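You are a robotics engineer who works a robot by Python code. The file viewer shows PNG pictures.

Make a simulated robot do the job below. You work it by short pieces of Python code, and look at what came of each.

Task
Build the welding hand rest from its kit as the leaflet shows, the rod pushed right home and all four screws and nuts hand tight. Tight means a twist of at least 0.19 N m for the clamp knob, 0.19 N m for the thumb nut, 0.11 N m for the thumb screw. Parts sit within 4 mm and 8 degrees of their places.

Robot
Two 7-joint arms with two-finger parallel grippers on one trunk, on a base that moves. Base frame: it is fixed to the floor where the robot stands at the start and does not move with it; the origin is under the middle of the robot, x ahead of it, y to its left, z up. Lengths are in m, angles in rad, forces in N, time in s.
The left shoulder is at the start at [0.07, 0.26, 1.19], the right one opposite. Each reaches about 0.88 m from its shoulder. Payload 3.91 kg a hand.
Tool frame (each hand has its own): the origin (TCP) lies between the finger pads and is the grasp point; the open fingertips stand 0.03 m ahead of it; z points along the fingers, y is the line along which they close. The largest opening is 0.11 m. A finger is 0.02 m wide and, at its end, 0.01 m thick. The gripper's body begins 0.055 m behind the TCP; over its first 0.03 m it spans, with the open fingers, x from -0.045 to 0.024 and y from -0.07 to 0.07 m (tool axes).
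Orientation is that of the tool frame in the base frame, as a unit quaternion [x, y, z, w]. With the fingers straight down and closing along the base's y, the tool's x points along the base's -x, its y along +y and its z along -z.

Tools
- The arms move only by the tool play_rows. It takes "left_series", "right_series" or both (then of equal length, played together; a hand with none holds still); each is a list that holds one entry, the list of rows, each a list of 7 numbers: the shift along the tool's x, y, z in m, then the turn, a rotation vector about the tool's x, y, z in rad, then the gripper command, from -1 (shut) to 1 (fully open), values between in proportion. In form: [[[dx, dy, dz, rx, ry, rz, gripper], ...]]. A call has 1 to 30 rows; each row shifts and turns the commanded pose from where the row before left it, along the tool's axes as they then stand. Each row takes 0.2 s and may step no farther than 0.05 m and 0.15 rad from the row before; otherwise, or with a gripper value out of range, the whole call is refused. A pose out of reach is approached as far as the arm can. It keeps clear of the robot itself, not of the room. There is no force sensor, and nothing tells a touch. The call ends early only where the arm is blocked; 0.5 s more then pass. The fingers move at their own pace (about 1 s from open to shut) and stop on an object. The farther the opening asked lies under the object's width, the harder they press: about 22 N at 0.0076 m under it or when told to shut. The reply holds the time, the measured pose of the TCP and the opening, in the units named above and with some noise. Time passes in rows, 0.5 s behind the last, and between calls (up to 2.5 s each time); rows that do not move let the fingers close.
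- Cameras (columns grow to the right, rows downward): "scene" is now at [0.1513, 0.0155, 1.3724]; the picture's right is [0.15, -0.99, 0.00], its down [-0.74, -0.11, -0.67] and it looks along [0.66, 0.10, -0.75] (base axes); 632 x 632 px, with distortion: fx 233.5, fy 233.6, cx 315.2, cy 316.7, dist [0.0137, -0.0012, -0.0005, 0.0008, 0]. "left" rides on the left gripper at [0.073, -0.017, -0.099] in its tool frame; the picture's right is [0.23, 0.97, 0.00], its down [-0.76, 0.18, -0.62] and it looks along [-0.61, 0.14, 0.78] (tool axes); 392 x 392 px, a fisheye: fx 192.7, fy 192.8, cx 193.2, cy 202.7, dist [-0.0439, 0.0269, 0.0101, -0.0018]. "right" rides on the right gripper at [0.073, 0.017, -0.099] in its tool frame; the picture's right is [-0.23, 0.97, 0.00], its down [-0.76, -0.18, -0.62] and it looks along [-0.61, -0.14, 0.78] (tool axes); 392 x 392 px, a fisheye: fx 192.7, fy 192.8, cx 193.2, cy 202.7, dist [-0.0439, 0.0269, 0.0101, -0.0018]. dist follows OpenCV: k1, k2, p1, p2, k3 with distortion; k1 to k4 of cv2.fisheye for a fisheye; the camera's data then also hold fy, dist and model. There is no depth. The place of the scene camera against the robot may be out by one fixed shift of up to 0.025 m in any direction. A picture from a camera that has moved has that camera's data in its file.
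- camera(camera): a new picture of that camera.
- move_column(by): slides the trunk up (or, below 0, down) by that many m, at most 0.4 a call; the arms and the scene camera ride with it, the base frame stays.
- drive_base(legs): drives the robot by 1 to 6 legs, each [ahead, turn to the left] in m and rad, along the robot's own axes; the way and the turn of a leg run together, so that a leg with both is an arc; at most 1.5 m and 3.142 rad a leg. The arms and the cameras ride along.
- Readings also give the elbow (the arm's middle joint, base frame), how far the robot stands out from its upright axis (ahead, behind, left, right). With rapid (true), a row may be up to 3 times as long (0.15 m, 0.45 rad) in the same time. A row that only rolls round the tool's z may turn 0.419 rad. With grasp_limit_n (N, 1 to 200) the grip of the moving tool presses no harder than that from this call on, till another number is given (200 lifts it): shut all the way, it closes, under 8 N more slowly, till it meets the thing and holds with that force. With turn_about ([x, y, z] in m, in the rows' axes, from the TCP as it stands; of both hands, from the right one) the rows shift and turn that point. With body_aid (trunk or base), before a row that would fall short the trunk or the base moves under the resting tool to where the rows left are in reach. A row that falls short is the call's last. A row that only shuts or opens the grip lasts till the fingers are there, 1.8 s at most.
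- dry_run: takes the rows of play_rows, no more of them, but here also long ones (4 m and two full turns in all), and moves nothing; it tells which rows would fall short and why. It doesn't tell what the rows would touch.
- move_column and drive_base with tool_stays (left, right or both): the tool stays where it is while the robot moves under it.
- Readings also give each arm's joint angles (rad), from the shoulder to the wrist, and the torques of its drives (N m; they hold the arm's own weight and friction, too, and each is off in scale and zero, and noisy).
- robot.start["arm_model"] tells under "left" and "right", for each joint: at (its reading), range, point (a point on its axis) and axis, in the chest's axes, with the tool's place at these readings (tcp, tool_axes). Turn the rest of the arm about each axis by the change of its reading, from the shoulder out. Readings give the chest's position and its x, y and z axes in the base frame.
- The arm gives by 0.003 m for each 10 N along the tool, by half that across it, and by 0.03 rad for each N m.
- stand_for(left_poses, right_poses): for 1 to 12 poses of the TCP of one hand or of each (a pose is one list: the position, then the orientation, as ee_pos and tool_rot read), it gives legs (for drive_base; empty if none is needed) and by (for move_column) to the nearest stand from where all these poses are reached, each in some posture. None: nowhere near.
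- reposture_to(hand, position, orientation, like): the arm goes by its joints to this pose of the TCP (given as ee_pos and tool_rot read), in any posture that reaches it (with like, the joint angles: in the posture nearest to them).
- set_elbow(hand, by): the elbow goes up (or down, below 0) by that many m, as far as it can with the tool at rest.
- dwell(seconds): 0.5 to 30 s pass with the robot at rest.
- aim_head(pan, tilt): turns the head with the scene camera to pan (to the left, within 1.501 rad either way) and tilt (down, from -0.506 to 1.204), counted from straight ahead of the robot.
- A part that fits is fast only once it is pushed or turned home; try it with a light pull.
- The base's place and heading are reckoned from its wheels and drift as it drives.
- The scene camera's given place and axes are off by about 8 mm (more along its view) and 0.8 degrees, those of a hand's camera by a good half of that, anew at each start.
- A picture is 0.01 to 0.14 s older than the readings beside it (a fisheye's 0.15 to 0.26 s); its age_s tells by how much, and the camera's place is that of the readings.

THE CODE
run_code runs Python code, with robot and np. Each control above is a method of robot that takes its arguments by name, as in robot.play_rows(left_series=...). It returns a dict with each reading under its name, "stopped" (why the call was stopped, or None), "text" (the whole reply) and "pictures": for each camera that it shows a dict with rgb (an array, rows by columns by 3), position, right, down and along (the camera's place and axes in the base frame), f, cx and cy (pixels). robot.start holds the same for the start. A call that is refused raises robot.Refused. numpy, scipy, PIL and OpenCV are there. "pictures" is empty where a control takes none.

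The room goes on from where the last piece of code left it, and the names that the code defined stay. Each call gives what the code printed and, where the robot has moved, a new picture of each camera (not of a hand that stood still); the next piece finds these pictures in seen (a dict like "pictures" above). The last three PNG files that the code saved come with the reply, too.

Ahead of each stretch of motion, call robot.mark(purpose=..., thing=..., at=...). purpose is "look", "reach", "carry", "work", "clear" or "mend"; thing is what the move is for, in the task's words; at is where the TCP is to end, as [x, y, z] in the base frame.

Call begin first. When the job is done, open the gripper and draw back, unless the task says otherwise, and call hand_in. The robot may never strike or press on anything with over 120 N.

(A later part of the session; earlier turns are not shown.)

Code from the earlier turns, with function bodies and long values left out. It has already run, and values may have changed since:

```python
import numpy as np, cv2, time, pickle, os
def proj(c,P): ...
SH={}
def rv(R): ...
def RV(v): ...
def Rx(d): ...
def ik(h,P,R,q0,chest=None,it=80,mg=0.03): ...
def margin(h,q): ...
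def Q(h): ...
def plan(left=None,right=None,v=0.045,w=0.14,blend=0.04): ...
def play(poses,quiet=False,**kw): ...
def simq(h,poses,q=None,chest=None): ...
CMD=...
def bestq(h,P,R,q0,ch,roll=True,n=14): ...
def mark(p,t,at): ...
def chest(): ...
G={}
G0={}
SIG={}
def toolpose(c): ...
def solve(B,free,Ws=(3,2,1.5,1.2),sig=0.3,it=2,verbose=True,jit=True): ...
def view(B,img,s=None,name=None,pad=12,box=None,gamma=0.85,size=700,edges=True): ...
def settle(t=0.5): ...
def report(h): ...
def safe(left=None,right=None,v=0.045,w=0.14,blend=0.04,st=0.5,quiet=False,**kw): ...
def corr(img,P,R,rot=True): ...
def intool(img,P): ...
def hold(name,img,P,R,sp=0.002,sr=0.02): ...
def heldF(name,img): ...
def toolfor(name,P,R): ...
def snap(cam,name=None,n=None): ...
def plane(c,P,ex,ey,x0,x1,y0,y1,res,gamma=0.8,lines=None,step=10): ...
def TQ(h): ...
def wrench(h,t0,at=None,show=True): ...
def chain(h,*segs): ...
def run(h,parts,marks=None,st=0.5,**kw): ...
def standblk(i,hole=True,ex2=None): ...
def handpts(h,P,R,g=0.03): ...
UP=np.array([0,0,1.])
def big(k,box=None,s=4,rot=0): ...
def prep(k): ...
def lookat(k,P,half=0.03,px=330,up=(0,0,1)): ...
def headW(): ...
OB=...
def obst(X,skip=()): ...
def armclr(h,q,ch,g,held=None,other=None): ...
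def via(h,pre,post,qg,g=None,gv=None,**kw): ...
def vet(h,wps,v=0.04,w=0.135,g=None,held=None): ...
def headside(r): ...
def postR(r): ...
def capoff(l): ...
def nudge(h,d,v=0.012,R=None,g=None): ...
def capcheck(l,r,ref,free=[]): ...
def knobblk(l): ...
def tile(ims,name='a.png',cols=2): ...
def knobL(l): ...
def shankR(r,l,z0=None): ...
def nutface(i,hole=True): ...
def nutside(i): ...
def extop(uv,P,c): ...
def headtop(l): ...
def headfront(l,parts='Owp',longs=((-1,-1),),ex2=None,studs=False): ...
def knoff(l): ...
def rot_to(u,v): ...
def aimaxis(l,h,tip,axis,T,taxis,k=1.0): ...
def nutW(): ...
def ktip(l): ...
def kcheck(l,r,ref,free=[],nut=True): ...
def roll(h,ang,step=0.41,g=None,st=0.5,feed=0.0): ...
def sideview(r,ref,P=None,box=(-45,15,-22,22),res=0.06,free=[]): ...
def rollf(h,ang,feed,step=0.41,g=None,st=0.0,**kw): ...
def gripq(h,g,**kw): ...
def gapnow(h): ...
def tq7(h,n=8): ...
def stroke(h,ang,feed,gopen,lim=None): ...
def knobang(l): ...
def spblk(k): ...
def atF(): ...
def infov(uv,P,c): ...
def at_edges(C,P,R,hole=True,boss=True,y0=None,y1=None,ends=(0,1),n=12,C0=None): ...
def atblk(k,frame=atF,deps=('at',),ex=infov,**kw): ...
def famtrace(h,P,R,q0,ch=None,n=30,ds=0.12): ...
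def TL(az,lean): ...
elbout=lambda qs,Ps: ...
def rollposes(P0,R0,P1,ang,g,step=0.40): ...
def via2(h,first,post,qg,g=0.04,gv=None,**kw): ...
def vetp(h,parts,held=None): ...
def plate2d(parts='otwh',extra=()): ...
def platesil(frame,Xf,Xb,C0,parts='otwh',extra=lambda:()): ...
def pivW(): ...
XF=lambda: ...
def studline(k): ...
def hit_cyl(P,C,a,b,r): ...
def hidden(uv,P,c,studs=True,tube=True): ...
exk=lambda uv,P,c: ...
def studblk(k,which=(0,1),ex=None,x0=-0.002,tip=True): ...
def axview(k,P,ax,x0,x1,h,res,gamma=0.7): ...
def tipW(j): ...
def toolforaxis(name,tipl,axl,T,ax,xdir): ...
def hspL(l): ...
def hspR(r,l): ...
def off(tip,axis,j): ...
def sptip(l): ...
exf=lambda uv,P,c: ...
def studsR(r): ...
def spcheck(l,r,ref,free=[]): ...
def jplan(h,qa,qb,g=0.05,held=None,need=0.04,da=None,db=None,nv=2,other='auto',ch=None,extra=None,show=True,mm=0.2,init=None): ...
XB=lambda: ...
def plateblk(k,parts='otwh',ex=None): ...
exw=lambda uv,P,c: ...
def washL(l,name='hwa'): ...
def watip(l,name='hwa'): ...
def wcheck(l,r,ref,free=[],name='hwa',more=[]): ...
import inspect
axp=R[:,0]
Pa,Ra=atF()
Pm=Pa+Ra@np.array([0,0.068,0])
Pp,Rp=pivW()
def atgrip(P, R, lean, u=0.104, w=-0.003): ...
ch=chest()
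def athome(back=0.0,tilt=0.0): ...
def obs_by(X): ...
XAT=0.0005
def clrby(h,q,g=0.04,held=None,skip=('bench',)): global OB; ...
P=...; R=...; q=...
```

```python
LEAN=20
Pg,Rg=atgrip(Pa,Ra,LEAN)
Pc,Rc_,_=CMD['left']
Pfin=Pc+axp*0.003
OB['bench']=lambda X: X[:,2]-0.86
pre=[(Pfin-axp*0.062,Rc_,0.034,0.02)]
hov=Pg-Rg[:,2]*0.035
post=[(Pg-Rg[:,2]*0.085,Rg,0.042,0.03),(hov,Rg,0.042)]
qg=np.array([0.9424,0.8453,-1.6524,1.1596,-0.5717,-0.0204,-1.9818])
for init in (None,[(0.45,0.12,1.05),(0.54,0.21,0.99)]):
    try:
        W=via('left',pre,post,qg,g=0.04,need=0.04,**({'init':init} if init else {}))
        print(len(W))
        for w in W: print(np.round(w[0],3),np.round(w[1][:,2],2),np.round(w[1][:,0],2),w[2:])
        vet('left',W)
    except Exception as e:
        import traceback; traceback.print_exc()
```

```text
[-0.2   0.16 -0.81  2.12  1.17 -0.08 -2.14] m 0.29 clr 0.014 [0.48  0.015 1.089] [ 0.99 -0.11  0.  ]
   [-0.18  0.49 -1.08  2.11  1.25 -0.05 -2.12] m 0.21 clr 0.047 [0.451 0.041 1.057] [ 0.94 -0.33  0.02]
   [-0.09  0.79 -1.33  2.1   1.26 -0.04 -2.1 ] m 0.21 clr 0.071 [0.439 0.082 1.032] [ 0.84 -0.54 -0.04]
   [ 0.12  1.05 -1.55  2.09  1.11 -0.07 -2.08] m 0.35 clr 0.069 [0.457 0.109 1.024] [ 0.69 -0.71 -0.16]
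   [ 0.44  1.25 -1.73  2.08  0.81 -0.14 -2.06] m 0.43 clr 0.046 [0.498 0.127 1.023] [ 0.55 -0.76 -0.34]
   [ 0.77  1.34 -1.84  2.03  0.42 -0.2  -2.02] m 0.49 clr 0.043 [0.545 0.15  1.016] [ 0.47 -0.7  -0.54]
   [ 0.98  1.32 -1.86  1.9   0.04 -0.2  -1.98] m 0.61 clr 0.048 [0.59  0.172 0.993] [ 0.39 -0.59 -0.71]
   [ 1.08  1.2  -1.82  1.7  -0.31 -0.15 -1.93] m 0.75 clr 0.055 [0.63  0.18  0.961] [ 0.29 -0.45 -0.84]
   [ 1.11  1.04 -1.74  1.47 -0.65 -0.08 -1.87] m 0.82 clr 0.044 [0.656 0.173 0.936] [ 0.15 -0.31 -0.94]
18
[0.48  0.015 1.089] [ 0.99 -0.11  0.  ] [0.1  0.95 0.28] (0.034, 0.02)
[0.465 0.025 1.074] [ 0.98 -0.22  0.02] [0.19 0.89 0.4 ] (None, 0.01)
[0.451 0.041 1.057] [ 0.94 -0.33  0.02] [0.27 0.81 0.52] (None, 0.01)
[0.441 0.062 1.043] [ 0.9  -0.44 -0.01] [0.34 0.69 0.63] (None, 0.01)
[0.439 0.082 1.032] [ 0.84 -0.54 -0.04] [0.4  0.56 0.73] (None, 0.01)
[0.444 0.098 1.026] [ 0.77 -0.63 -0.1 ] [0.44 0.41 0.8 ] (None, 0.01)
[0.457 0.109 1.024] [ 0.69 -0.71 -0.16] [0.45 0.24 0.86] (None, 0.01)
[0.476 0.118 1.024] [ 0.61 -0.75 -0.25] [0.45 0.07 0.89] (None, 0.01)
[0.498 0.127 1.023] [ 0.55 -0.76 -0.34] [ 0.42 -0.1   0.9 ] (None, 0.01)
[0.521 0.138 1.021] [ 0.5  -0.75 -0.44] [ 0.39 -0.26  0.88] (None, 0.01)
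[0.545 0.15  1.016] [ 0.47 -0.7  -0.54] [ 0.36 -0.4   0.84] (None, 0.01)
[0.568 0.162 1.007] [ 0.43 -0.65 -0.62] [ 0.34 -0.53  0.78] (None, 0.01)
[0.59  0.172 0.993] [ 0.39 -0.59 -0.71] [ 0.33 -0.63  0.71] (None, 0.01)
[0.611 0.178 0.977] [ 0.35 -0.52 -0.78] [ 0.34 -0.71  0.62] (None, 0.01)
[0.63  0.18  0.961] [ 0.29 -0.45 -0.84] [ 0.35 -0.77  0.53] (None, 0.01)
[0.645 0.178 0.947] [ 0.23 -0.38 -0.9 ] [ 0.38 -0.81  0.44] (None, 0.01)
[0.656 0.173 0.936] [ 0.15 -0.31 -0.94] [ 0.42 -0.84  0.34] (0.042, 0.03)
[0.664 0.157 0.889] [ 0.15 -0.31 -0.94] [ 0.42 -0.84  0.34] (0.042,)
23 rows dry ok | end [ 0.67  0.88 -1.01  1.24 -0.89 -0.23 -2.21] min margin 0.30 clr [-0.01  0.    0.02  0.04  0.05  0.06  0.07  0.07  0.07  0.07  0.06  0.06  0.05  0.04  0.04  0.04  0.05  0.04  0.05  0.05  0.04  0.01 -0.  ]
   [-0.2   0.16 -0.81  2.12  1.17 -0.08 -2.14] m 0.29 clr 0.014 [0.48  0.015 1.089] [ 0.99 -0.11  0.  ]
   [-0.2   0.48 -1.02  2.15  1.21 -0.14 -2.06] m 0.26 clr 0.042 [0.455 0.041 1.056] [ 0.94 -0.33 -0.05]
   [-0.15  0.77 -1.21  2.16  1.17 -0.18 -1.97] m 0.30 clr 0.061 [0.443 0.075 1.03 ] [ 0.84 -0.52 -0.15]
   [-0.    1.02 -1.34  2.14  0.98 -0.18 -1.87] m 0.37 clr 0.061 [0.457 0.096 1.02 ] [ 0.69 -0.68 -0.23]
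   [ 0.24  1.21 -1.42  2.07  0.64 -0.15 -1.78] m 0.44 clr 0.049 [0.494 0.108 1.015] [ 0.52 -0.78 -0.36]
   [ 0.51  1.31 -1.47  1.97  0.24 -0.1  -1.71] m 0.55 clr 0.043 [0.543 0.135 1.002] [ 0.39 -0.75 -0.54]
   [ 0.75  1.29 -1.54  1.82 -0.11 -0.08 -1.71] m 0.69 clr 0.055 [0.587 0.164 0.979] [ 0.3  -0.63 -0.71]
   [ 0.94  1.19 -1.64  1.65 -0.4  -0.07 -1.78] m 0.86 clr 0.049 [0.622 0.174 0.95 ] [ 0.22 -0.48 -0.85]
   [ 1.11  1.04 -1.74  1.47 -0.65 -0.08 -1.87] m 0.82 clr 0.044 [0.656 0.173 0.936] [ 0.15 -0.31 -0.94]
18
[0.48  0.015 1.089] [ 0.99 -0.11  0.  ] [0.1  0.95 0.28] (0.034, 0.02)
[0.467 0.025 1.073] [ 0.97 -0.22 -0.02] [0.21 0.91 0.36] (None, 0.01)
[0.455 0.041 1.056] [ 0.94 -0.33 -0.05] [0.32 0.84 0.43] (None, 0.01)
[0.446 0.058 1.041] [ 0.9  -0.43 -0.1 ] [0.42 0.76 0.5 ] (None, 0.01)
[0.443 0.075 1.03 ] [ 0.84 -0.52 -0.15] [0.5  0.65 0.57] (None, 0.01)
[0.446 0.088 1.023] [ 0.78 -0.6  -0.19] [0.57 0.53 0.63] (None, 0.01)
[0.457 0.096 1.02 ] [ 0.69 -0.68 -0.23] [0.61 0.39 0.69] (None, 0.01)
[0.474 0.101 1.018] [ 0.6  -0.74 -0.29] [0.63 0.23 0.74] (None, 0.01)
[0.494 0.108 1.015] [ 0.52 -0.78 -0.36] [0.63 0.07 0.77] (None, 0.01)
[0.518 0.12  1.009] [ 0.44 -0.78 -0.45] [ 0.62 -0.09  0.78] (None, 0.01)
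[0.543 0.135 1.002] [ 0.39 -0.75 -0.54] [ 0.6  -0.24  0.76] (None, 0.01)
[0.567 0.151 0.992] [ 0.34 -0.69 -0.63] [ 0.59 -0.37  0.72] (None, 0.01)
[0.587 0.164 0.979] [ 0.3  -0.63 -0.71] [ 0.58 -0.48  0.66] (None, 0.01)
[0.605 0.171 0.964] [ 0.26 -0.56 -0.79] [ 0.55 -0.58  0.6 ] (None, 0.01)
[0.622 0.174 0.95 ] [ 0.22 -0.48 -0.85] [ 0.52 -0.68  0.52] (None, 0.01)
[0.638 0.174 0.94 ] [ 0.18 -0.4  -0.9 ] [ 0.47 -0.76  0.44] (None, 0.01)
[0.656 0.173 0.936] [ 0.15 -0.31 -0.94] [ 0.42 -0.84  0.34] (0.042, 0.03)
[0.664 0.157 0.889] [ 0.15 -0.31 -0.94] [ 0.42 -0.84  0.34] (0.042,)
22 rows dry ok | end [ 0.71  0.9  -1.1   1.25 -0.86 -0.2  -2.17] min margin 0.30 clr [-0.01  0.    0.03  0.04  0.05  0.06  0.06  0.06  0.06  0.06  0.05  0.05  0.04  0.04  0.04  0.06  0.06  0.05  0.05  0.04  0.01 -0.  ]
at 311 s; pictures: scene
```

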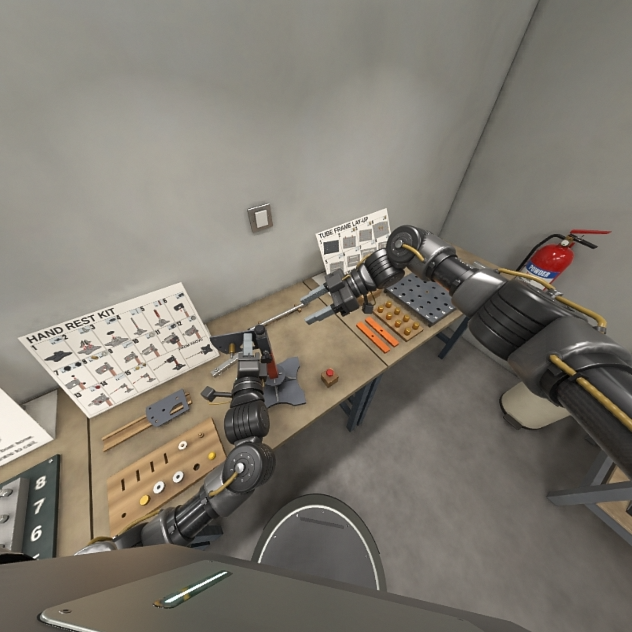

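```python
t0=TQ('left')
mark('carry','first nylon washer',Pfin)
nudge('left',axp*0.003,v=0.01)
wrench('left',t0)
snap('left','l91')
mark('clear','first nylon washer',Pfin-axp*0.062)
gripq('left',0.032)
print('gap',gapnow('left'))
W=via('left',pre,post,qg,g=0.04,need=0.04,init=[(0.45,0.12,1.05),(0.54,0.21,0.99)],show=False)
parts=chain('left',(W[:1],dict(v=0.03,w=0.135)),(W[1:],dict(v=0.04,w=0.135)))
print([len(p) for p in parts])
vetp('left',parts)
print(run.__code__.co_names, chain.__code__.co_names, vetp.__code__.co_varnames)
```

```text
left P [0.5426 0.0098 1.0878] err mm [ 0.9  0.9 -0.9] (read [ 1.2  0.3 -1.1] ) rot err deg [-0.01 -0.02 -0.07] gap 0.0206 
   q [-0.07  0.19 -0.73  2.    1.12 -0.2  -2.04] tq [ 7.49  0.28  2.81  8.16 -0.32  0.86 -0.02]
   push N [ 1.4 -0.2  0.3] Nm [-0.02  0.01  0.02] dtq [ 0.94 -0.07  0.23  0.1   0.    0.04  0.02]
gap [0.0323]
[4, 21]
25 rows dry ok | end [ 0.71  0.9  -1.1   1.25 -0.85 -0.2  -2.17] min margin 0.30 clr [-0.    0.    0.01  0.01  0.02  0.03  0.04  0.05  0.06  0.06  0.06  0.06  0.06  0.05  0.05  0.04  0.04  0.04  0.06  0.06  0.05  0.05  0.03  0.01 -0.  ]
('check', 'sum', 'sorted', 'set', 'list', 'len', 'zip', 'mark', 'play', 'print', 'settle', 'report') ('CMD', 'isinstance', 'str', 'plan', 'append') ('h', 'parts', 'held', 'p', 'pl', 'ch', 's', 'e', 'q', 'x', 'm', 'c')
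at 313 s; pictures: scene, left
```

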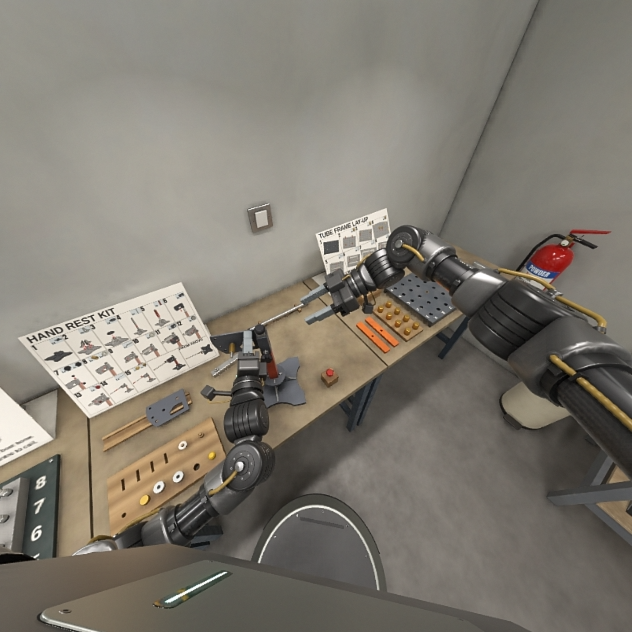

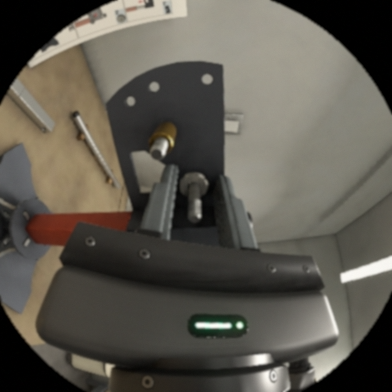

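```python
snap('left','l92')
run('left',parts,{0:('clear','first nylon washer',W[0][0]),1:('reach','arm tube',hov)})
snap('left','l93');snap('right','r93');snap('scene','s93')
tile([big('l92',(150,140,240,230),7),big('l93',None,2),lookat('r93',Pm,0.11,500)],cols=3)
```

```text
left P [0.6676 0.1568 0.8883] err mm [ 4.  -0.5 -0.6] (read [ 2.3  0.3 -1.6] ) rot err deg [-0.19  0.19 -0.06] gap 0.0412 
   q [ 0.71  0.88 -1.08  1.22 -0.86 -0.19 -2.19] tq [18.28  8.4   9.88  3.3   0.45  0.23 -0.02]
at 320 s; pictures: scene, left, a.png
```

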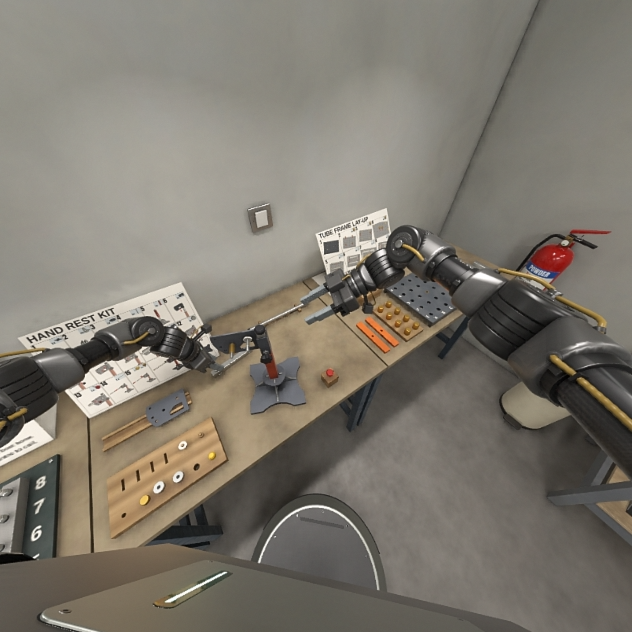

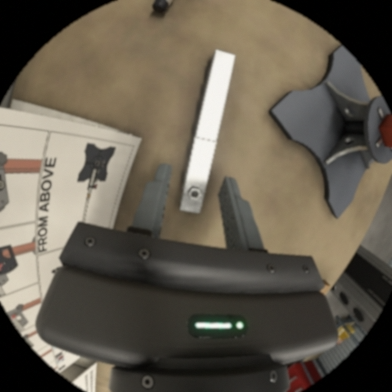

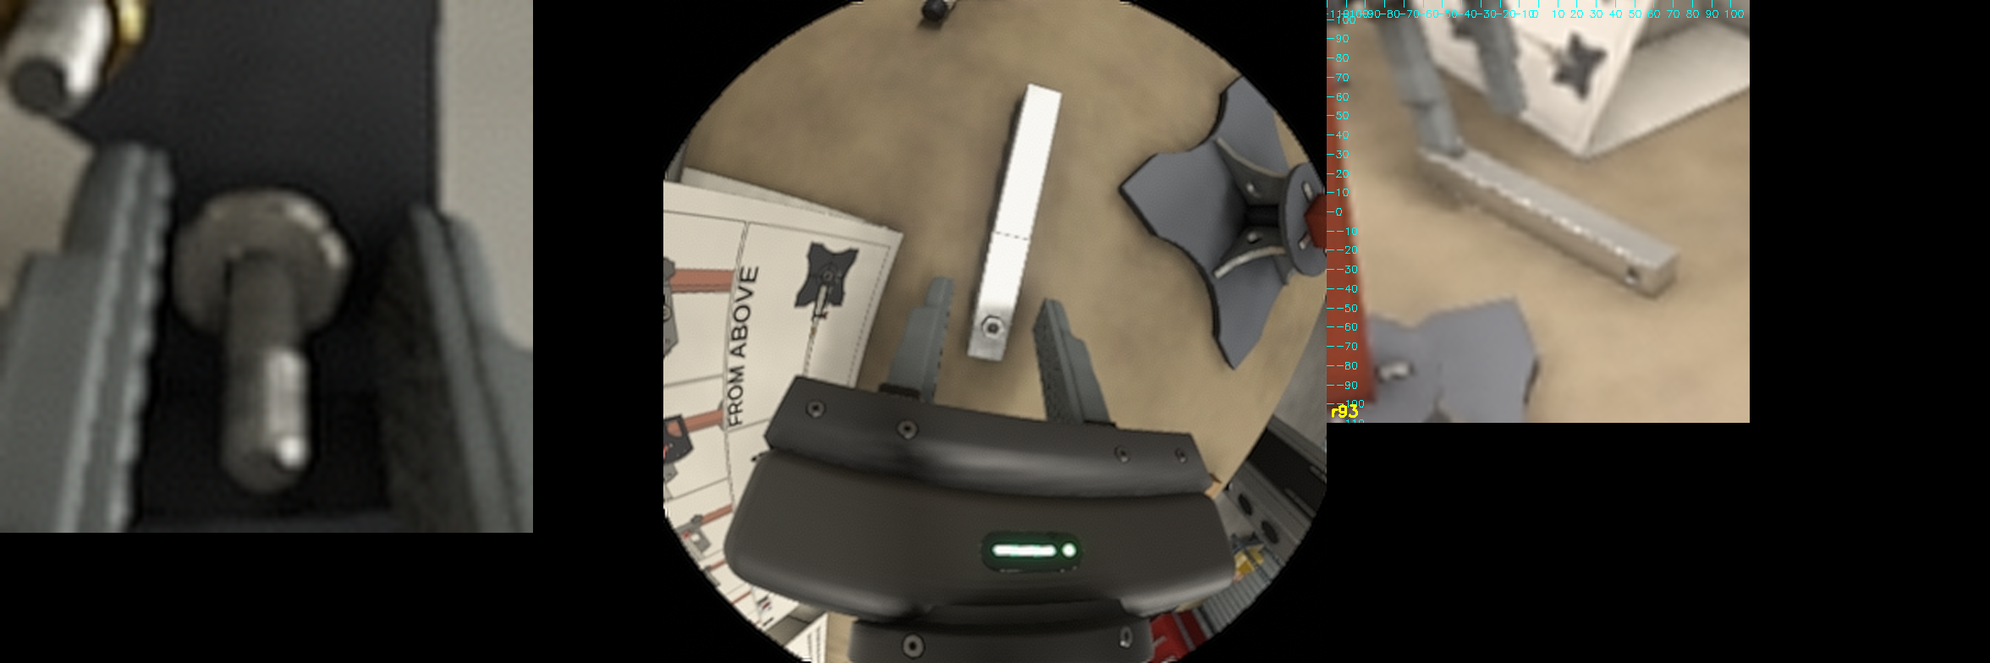

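```python
print(G['at'],G['atS'],SIG['at'],SIG['atS'])
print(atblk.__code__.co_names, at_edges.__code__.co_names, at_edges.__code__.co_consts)
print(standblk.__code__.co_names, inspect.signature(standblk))
at0=G['at'].copy()
B=[atblk('l93'),atblk('r93')]
B=sum([b if isinstance(b,list) else [b] for b in B],[])
sb=standblk('l93',hole=False); print(type(sb))
B+= sb if isinstance(sb,list) else [sb]
solve(B,['at'])
print(G['at'],G['at']-at0)
tile([view(B,'l93',box=(150,35,270,225),size=900),view(B,'r93',size=700)])
```

```text
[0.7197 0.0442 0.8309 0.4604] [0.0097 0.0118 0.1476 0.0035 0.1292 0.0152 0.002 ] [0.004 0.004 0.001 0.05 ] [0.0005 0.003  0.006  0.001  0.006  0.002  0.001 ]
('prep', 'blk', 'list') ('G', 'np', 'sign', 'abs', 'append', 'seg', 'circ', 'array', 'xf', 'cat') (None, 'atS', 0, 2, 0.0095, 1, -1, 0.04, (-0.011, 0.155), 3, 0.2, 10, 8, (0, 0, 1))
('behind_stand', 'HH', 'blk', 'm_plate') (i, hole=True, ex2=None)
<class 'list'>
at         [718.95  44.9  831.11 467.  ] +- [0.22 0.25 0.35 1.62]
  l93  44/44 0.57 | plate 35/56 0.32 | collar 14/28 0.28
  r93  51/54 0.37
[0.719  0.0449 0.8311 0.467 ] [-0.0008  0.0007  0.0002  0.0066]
at 320 s; pictures: a.png
```

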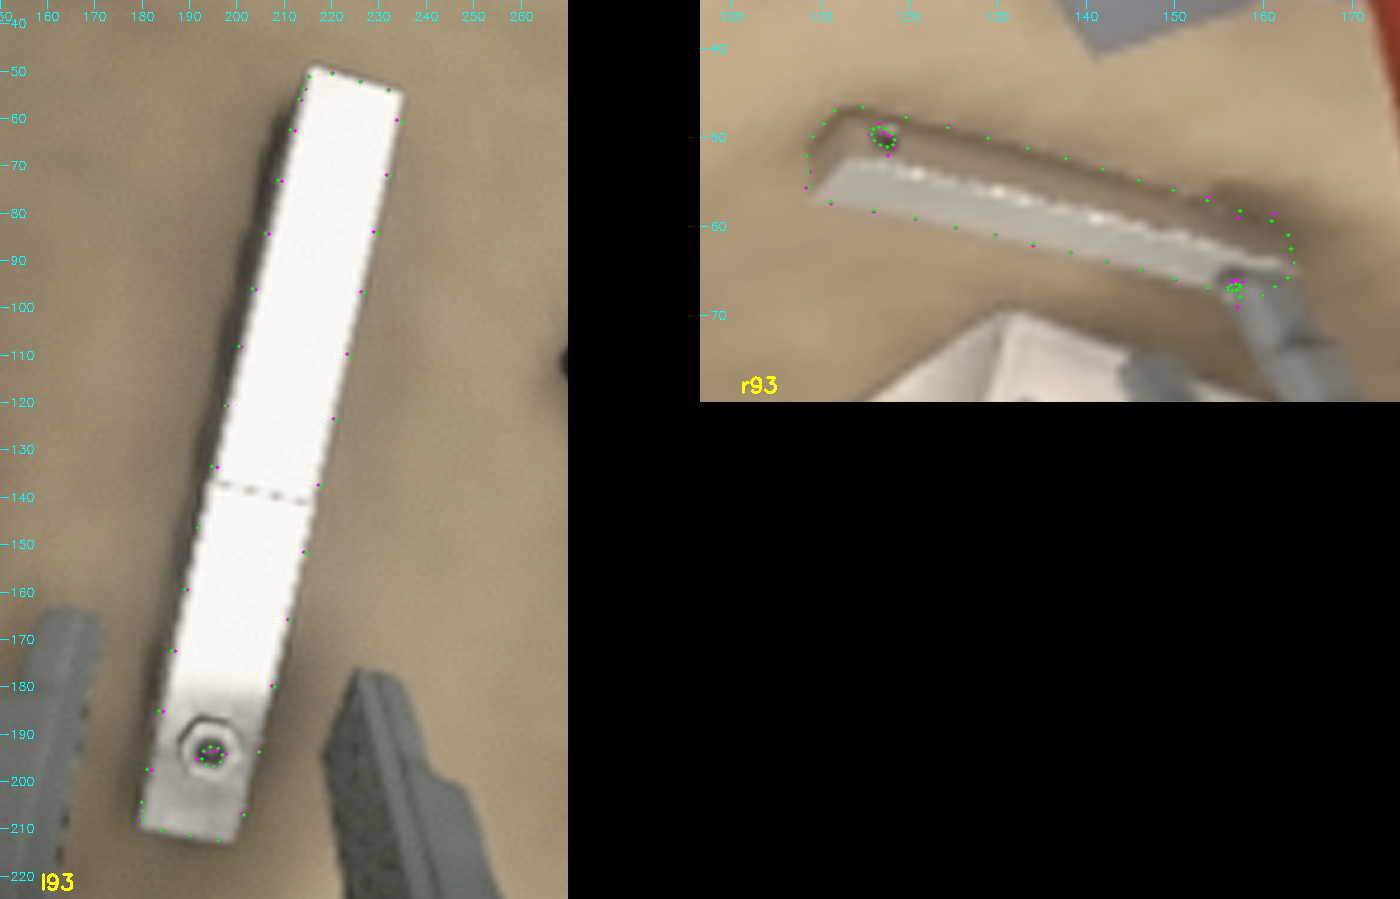

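```python
Pa,Ra=atF()
cands=[]
for k,c in SH.items():
    if k[0] not in 'lr': continue
    try:
        cc=prep(k) or SH[k]
    except Exception as e: cc=SH[k]
    C=SH[k]['position']; v=(C-Pa)@Ra; d=np.linalg.norm(v)
    try: uv=proj(SH[k],Pa[None])[0]
    except Exception as e: continue
    if np.linalg.norm(uv-[193,203])<185 and 8<uv[0]<384 and 8<uv[1]<384 and d<0.34 and abs(v[0])/d>0.45 and (Pa-C)@SH[k]['along']>0:
        cands.append((round(d,3),k,round(abs(v[0])/d,2),np.round(uv)))
cands.sort(key=lambda x:x[0]); print(len(cands)); print(cands[:40])
ks=[c[1] for c in cands[:24]]
tile([lookat(k,Pa+Ra@[-0.0097,0,0],0.025,300) for k in ks],cols=6)
```

```text
18
[(np.float64(0.238), 'l28', np.float64(0.61), array([347., 151.])), (np.float64(0.244), 'l26', np.float64(0.58), array([341., 149.])), (np.float64(0.245), 'l25', np.float64(0.58), array([339., 148.])), (np.float64(0.253), 'l33', np.float64(0.62), array([345., 121.])), (np.float64(0.253), 'l34', np.float64(0.62), array([345., 121.])), (np.float64(0.259), 'l32', np.float64(0.61), array([342., 118.])), (np.float64(0.266), 'l31', np.float64(0.61), array([339., 116.])), (np.float64(0.286), 'l80', np.float64(0.62), array([120., 216.])), (np.float64(0.287), 'l79', np.float64(0.62), array([122., 217.])), (np.float64(0.291), 'l18', np.float64(0.77), array([ 66., 227.])), (np.float64(0.295), 'r42', np.float64(0.94), array([241.,  27.])), (np.float64(0.296), 'r41', np.float64(0.94), array([240.,  28.])), (np.float64(0.297), 'l16', np.float64(0.75), array([ 70., 222.])), (np.float64(0.299), 'l15', np.float64(0.76), array([ 70., 224.])), (np.float64(0.311), 'l78', np.float64(0.61), array([128., 203.])), (np.float64(0.329), 'l23', np.float64(0.87), array([226., 278.])), (np.float64(0.333), 'l21', np.float64(0.86), array([225.,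 273.])), (np.float64(0.334), 'l20', np.float64(0.85), array([223., 272.]))]
at 320 s; pictures: a.png
```

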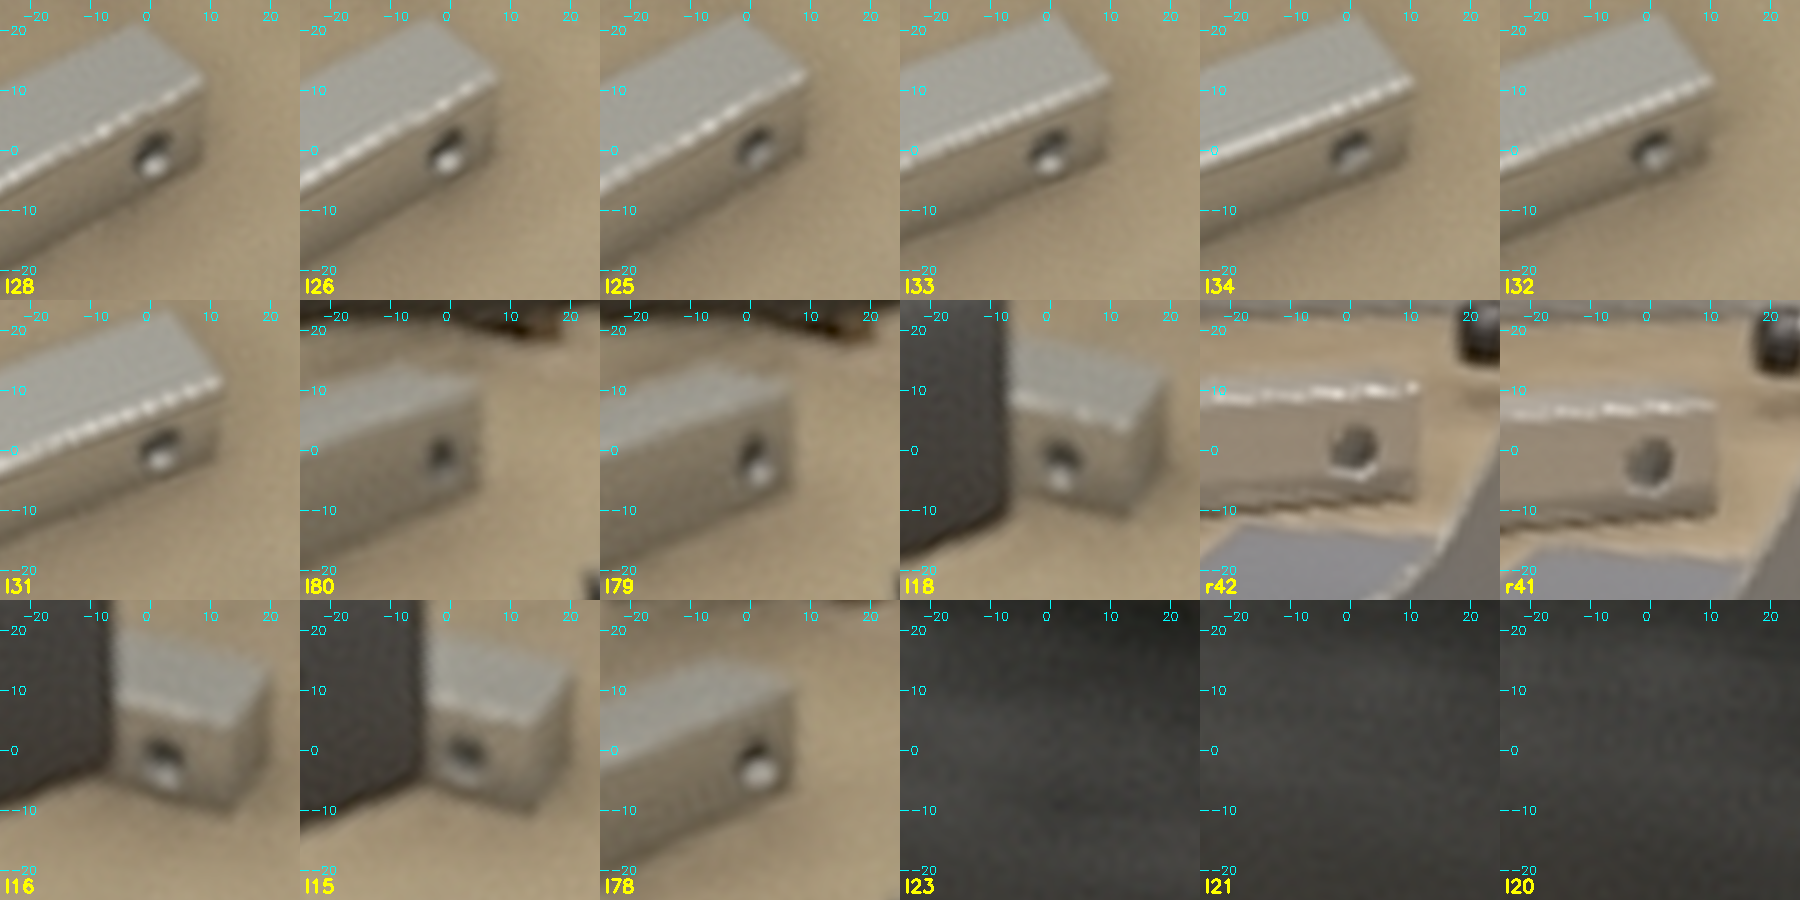

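```python
ims=[]
for k in ['r41','r42','l28','l26','l25','l33','l34','l78']:
    im=plane(SH[k],Pa+Ra@[-0.0097,0,0],-Ra[:,1],UP,-16,20,-16,16,0.075,step=5)
    ims.append(im)
tile(ims,cols=4)
```

```text
at 320 s; pictures: a.png
```

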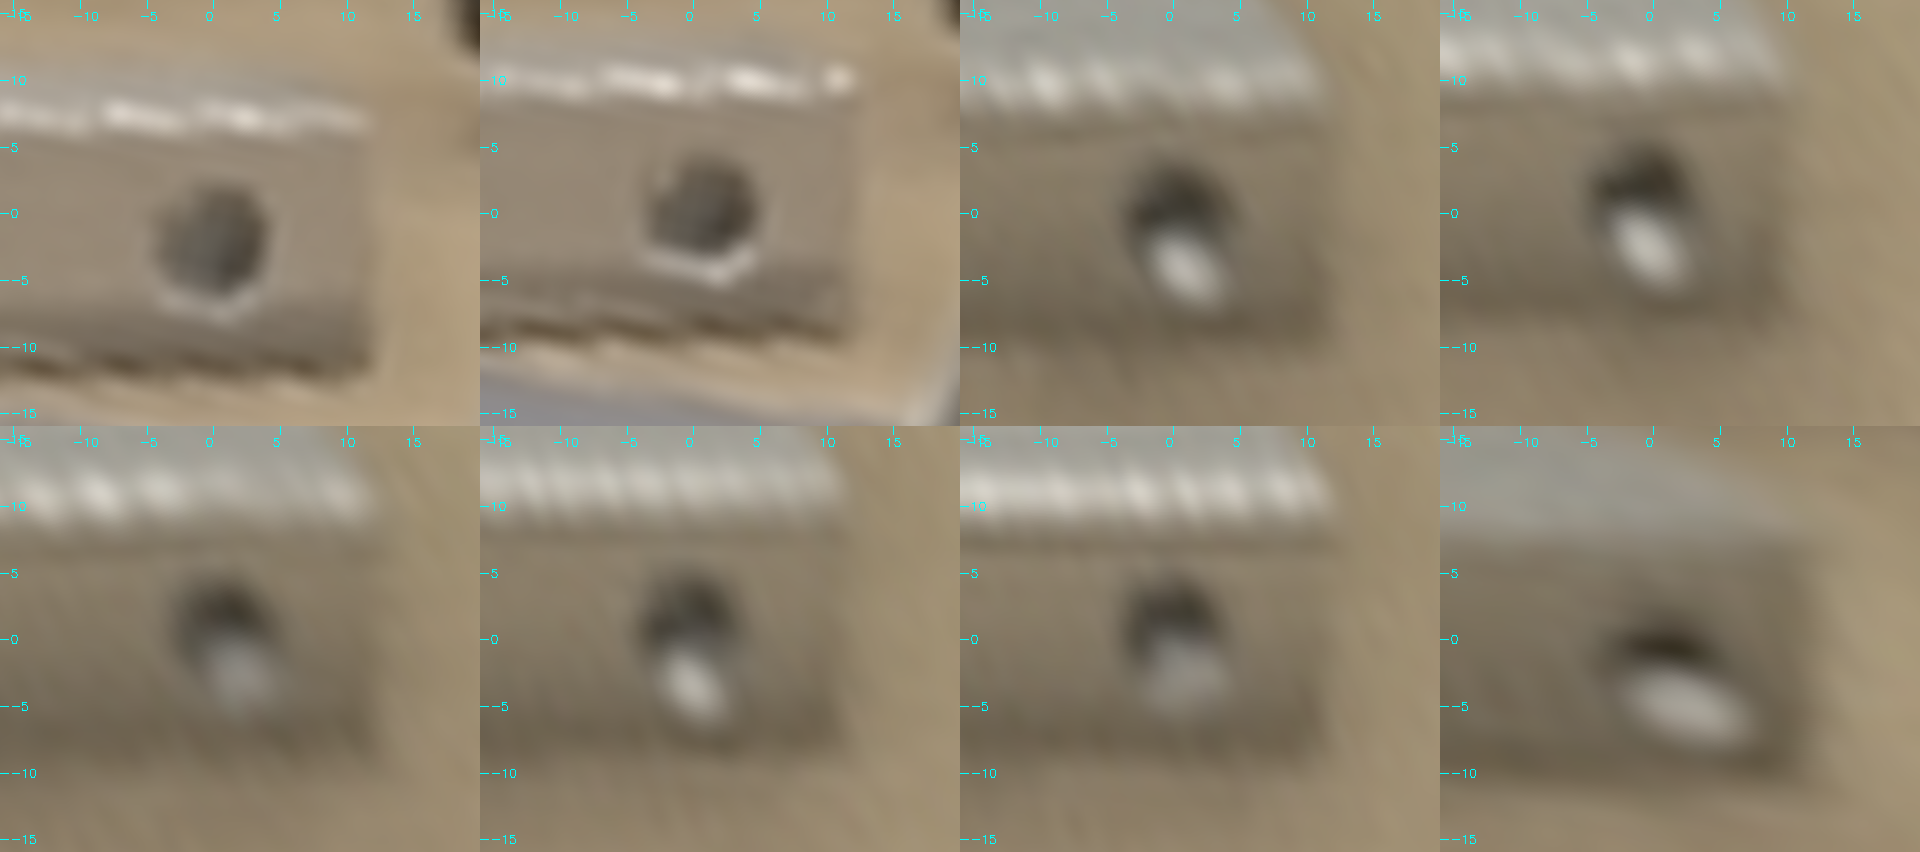

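```python
G['atS'][1]=0.0113; G['atS'][3]=0.0042
if 'atS' in G0: G0['atS']=G['atS'].copy()
B=[atblk('l93'),atblk('r93'),atblk('l90')]+standblk('l93',hole=False)
solve(B,['at'])
Pa,Ra=atF()
Pg,Rg=atgrip(Pa,Ra,LEAN,u=0.1055,w=-0.0035)
print(Pg, 'lowest tip corner z',Pg[2]+0.030*Rg[2,2]-0.010*abs(Rg[2,0]))
Pk,Rk=corr('l93',Pg,Rg)
print(Pk-Pg, CMD['left'][0]-toolpose(SH['l93'])[0])
mark('reach','arm tube',Pk)
safe(left=[(Pk,Rk,0.034)],v=0.022)
snap('left','l94');snap('right','r94')
B=[atblk('l94'),atblk('r94')]+standblk('l94',hole=False)
solve(B,[])
print(intool('l94',Pa+Ra@[0,0.1055,-0.0035])*1000, intool('l94',Pa)*1000)
tile([view(B,'l94',box=(150,10,280,260),size=900),lookat('r94',Pm,0.11,700)])
```

```text
at         [719.15  44.82 831.61 465.34] +- [0.22 0.24 0.34 1.54]
  l93  44/44 0.61 | plate 35/56 0.33 | collar 14/28 0.27
  r93  52/54 0.38
  l90  30/54 0.30
[0.6672 0.1483 0.8563] lowest tip corner z 0.8246941254930226
[-0.0033  0.0001  0.0008] [-0.0033  0.0001  0.0008]
left P [0.6653 0.1481 0.857 ] err mm [ 1.5 -0.2 -0.2] (read [ 2.7  0.3 -1.3] ) rot err deg [ 0.12  0.24 -0.06] gap 0.0342 
   q [ 0.7   0.82 -1.11  1.12 -0.8  -0.18 -2.24] tq [18.83  8.14  9.31  3.01  0.41  0.27 -0.03]
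  l94  40/44 0.59 | plate 29/56 0.47 | collar 0/28 0.00
  r94  50/54 0.41
[ 0.2055 -0.3456 30.7541] [100.6847  -0.6277  63.1015]
at 321 s; pictures: scene, left, a.png
```

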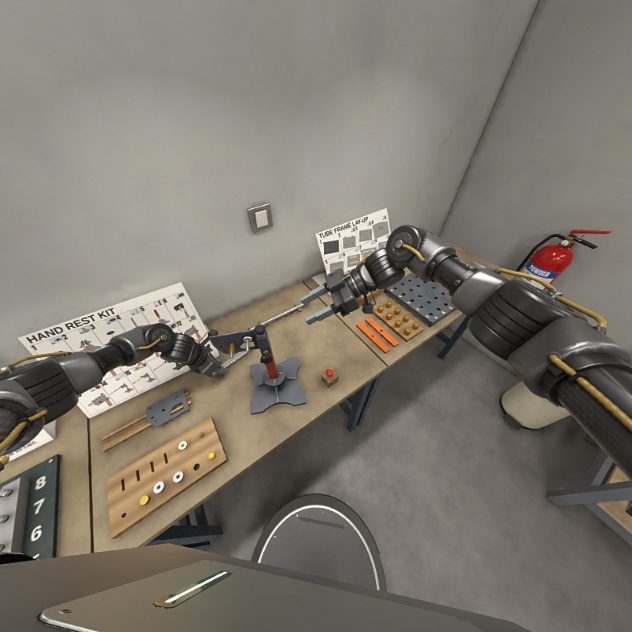

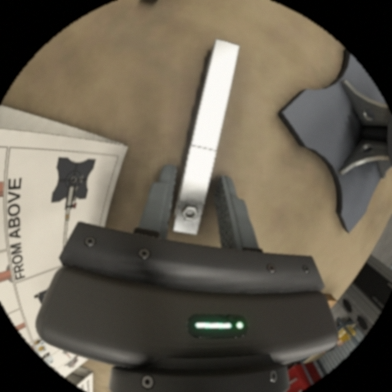

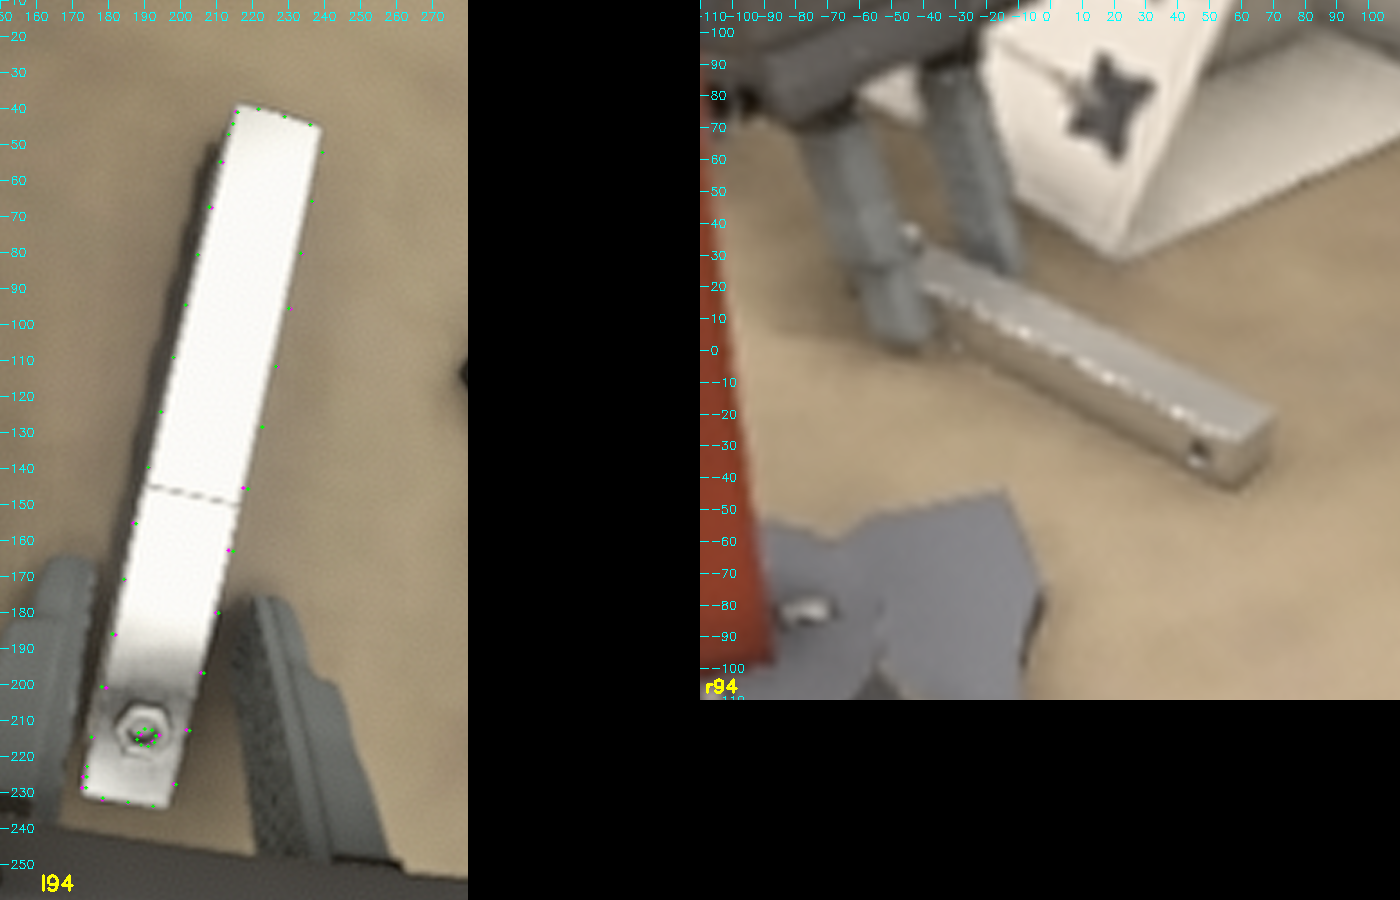

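```python
Pk2=CMD['left'][0]-UP*0.002+Ra[:,1]*0.0008
mark('reach','arm tube',Pk2)
pl=plan(left=[(Pk2,CMD['left'][1],0.028)],v=0.02)
play(pl,quiet=True)
t0=TQ('left')
gripq('left',0.0)
settle(); report('left')
wrench('left',t0)
snap('left','l95');snap('right','r95')
at1=G['at'].copy()
B=[atblk('l95'),atblk('r95')]+standblk('l95',hole=False)
solve(B,['at'])
print(G['at']-at1)
Pa,Ra=atF()
print(intool('l95',Pa+Ra@[0,0.1055,-0.0035])*1000, intool('l95',Pa)*1000)
tile([view(B,'l95',box=(150,10,280,260),size=900),lookat('r95',Pm,0.11,700)])
```

```text
left P [0.6633 0.1499 0.8552] err mm [-0.2  0.8  0.1] (read [1.6 0.2 0.5] ) rot err deg [-0.   -0.19 -0.09] gap 0.0197 
   q [ 0.68  0.82 -1.11  1.13 -0.79 -0.19 -2.25] tq [19.03  7.9   9.44  3.03  0.6   0.3  -0.03]
   push N [ 0.5 -0.3  0.4] Nm [-0.02  0.    0.01] dtq [0.57 0.2  0.19 0.08 0.18 0.05 0.01]
at         [716.39  43.35 831.53 456.93] +- [0.23 0.24 0.35 1.79]
  l95  31/44 0.77 | plate 28/56 0.34 | collar 0/28 0.00
  r95  48/54 0.40
[-0.0028 -0.0015 -0.0001 -0.0084]
[ 2.8089  0.1968 29.5896] [103.1051   0.7321  62.497 ]
at 323 s; pictures: scene, left, a.png
```

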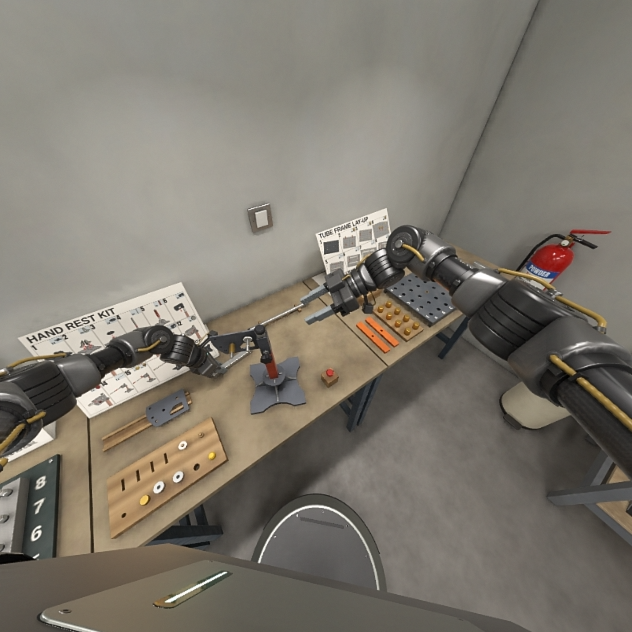

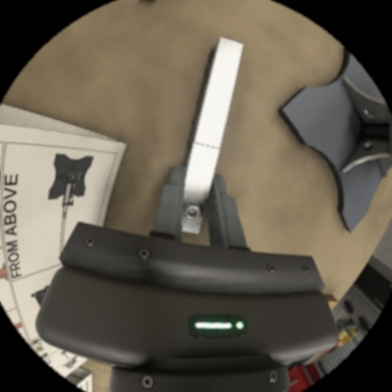

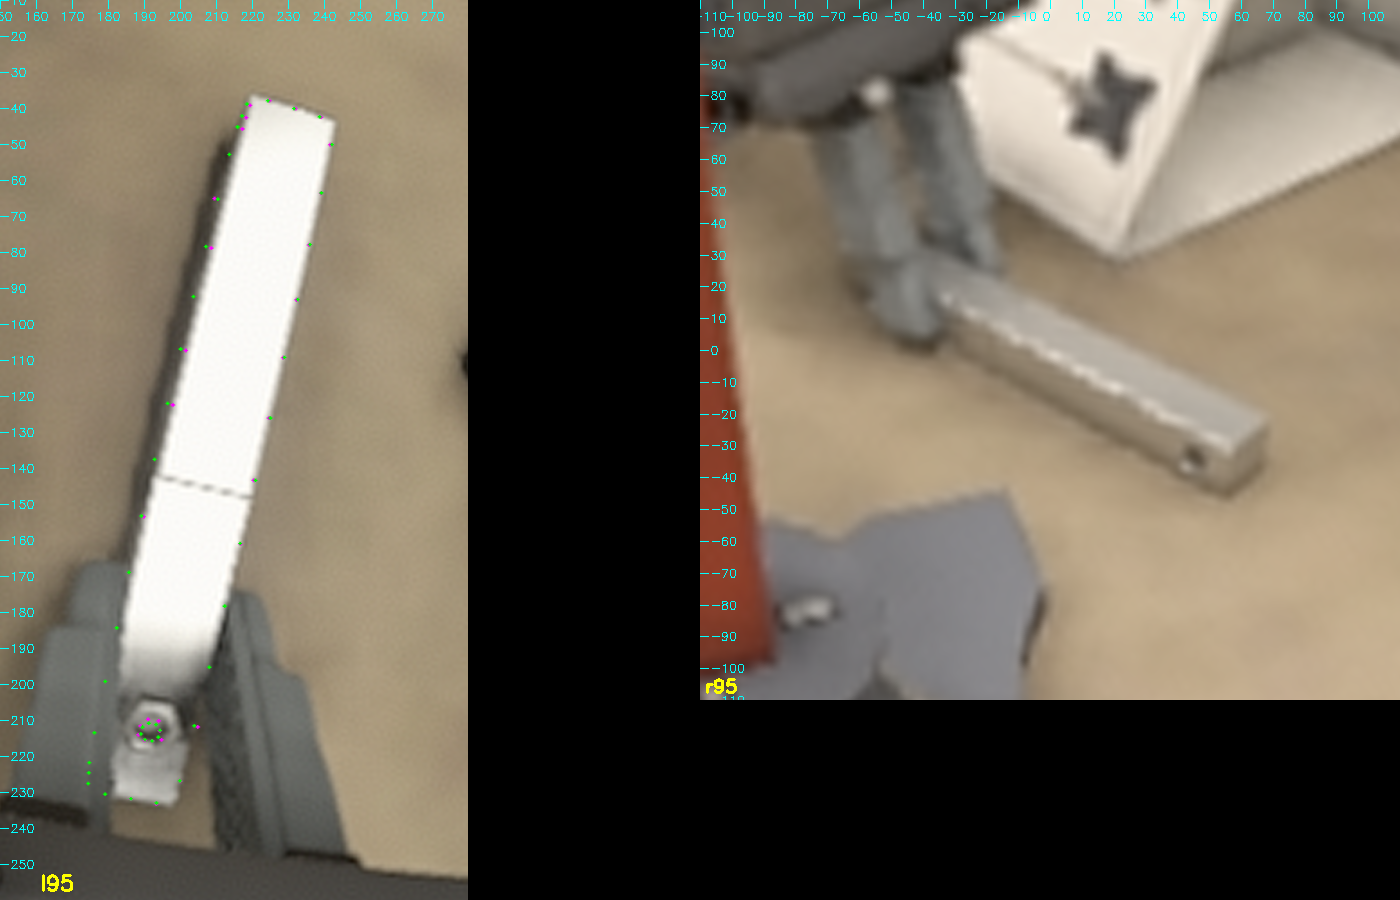

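```python
hold('hat','l95',Pa,Ra)
def tubepts(P,R,h=0.010,y0=-0.0113,y1=0.1476,n=9):
    return np.array([P+R@[sx*h,y,sz*h] for y in np.linspace(y0,y1,n) for sx in(-1,1) for sz in(-1,1)])
TP=np.array([intool('l95',p) for p in tubepts(Pa,Ra)])
hw_,Rh=headW()
def HF(X,Y,z): 
    p=hw_+Rh@[X,Y,0]; p[2]=z; return p
Ph,Rhv=toolfor('hat',*athome(0.0535,3))
print('hover',Ph,(Ph-hw_)@Rh)
Pc,Rc_,_=CMD['left']
from scipy.spatial.transform import Rotation as Rot_
def slerp(Ra_,Rb_,t): return Ra_@RV(rv(Ra_.T@Rb_)*t)
Yh=((Ph-hw_)@Rh)[1]
W=[(Pc+UP*0.04,Rc_,0.0,0.02),(HF(0.105,0.19,1.04),slerp(Rc_,Rhv,0.45),0.0,0.05),(HF(0.085,Yh+0.012,1.185),slerp(Rc_,Rhv,0.9),0.0,0.05),(HF(-0.062,Yh,1.18),Rhv,0.0,0.035),(Ph,Rhv,0.0)]
parts=chain('left',(W[:1],dict(v=0.02,w=0.1)),(W[1:],dict(v=0.035,w=0.1)))
print([len(p) for p in parts])
vetp('left',parts,held=TP)
```

```text
hover [0.519  0.1293 1.1143] [-0.0531  0.1556  0.0912]
[2, 16]
18 rows dry ok | end [ 1.24  1.19 -1.35  2.19 -1.27 -0.07 -1.83] min margin 0.03 clr [-0.02  0.    0.02  0.03  0.03  0.03  0.03  0.04  0.06  0.06  0.06  0.04  0.03  0.02  0.03  0.02  0.01  0.01]
at 323 s; pictures: scene
```

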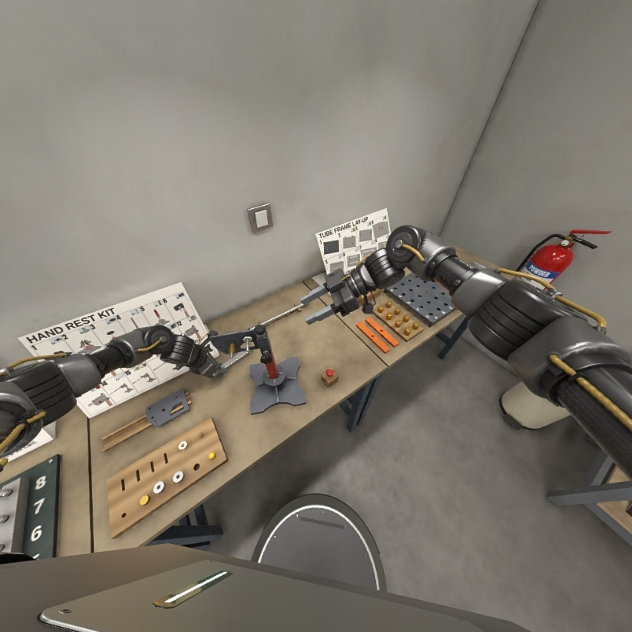

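```python
t0=TQ('left')
mark('carry','arm tube',W[0][0])
play(parts[0],quiet=True)
settle(); report('left')
snap('left','l96');snap('right','r96')
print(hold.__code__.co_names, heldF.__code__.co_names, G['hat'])
h0=G['hat'].copy()
def exat(c,P):
    return None
B=[atblk('l96',frame=lambda:heldF('hat','l96'),deps=('hat',)),atblk('r96',frame=lambda:heldF('hat','l96'),deps=('hat',))]+standblk('l96',hole=False)
solve(B,[])
q=Q('left')
for p in parts[1]:
    q=simq('left',[p],q)
    q=q[-1] if np.ndim(q)==2 else q
    print(np.round(p[0],3),np.round(q,2),round(margin('left',q),2))
tile([view(B,'l96',box=(150,10,280,260),size=900),view(B,'r96',size=700)])
```

```text
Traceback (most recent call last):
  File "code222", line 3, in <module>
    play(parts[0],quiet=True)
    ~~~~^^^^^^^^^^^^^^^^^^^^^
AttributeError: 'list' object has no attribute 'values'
at 323 s; pictures: none, as the robot has not moved
```

```python
t0=TQ('left')
mark('carry','arm tube',W[0][0])
play({'left':parts[0]},quiet=True)
settle(); report('left')
snap('left','l96');snap('right','r96')
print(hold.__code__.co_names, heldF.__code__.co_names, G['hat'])
h0=G['hat'].copy()
B=[atblk('l96',frame=lambda:heldF('hat','l96'),deps=('hat',)),atblk('r96',frame=lambda:heldF('hat','l96'),deps=('hat',))]+standblk('l96',hole=False)
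solve(B,[])
tile([view(B,'l96',box=(150,10,280,260),size=900),view(B,'r96',size=700)])
q=Q('left')
for p in parts[1]:
    q=simq('left',[p],q)
    q=q[-1] if np.ndim(q)==2 else q
    print(np.round(p[0],3),np.round(q,2),round(margin('left',q),2))
```

```text
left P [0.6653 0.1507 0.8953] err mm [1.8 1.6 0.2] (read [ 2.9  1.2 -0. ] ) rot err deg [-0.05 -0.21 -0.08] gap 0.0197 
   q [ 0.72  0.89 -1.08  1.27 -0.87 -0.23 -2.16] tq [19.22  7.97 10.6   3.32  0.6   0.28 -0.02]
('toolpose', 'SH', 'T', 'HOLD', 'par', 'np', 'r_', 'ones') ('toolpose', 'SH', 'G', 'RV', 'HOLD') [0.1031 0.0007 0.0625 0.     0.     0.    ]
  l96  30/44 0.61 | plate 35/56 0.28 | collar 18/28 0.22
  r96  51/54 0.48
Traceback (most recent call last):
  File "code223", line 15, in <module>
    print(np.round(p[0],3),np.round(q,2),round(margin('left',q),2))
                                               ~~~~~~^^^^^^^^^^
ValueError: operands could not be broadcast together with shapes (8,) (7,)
at 325 s; pictures: scene, left, a.png
```

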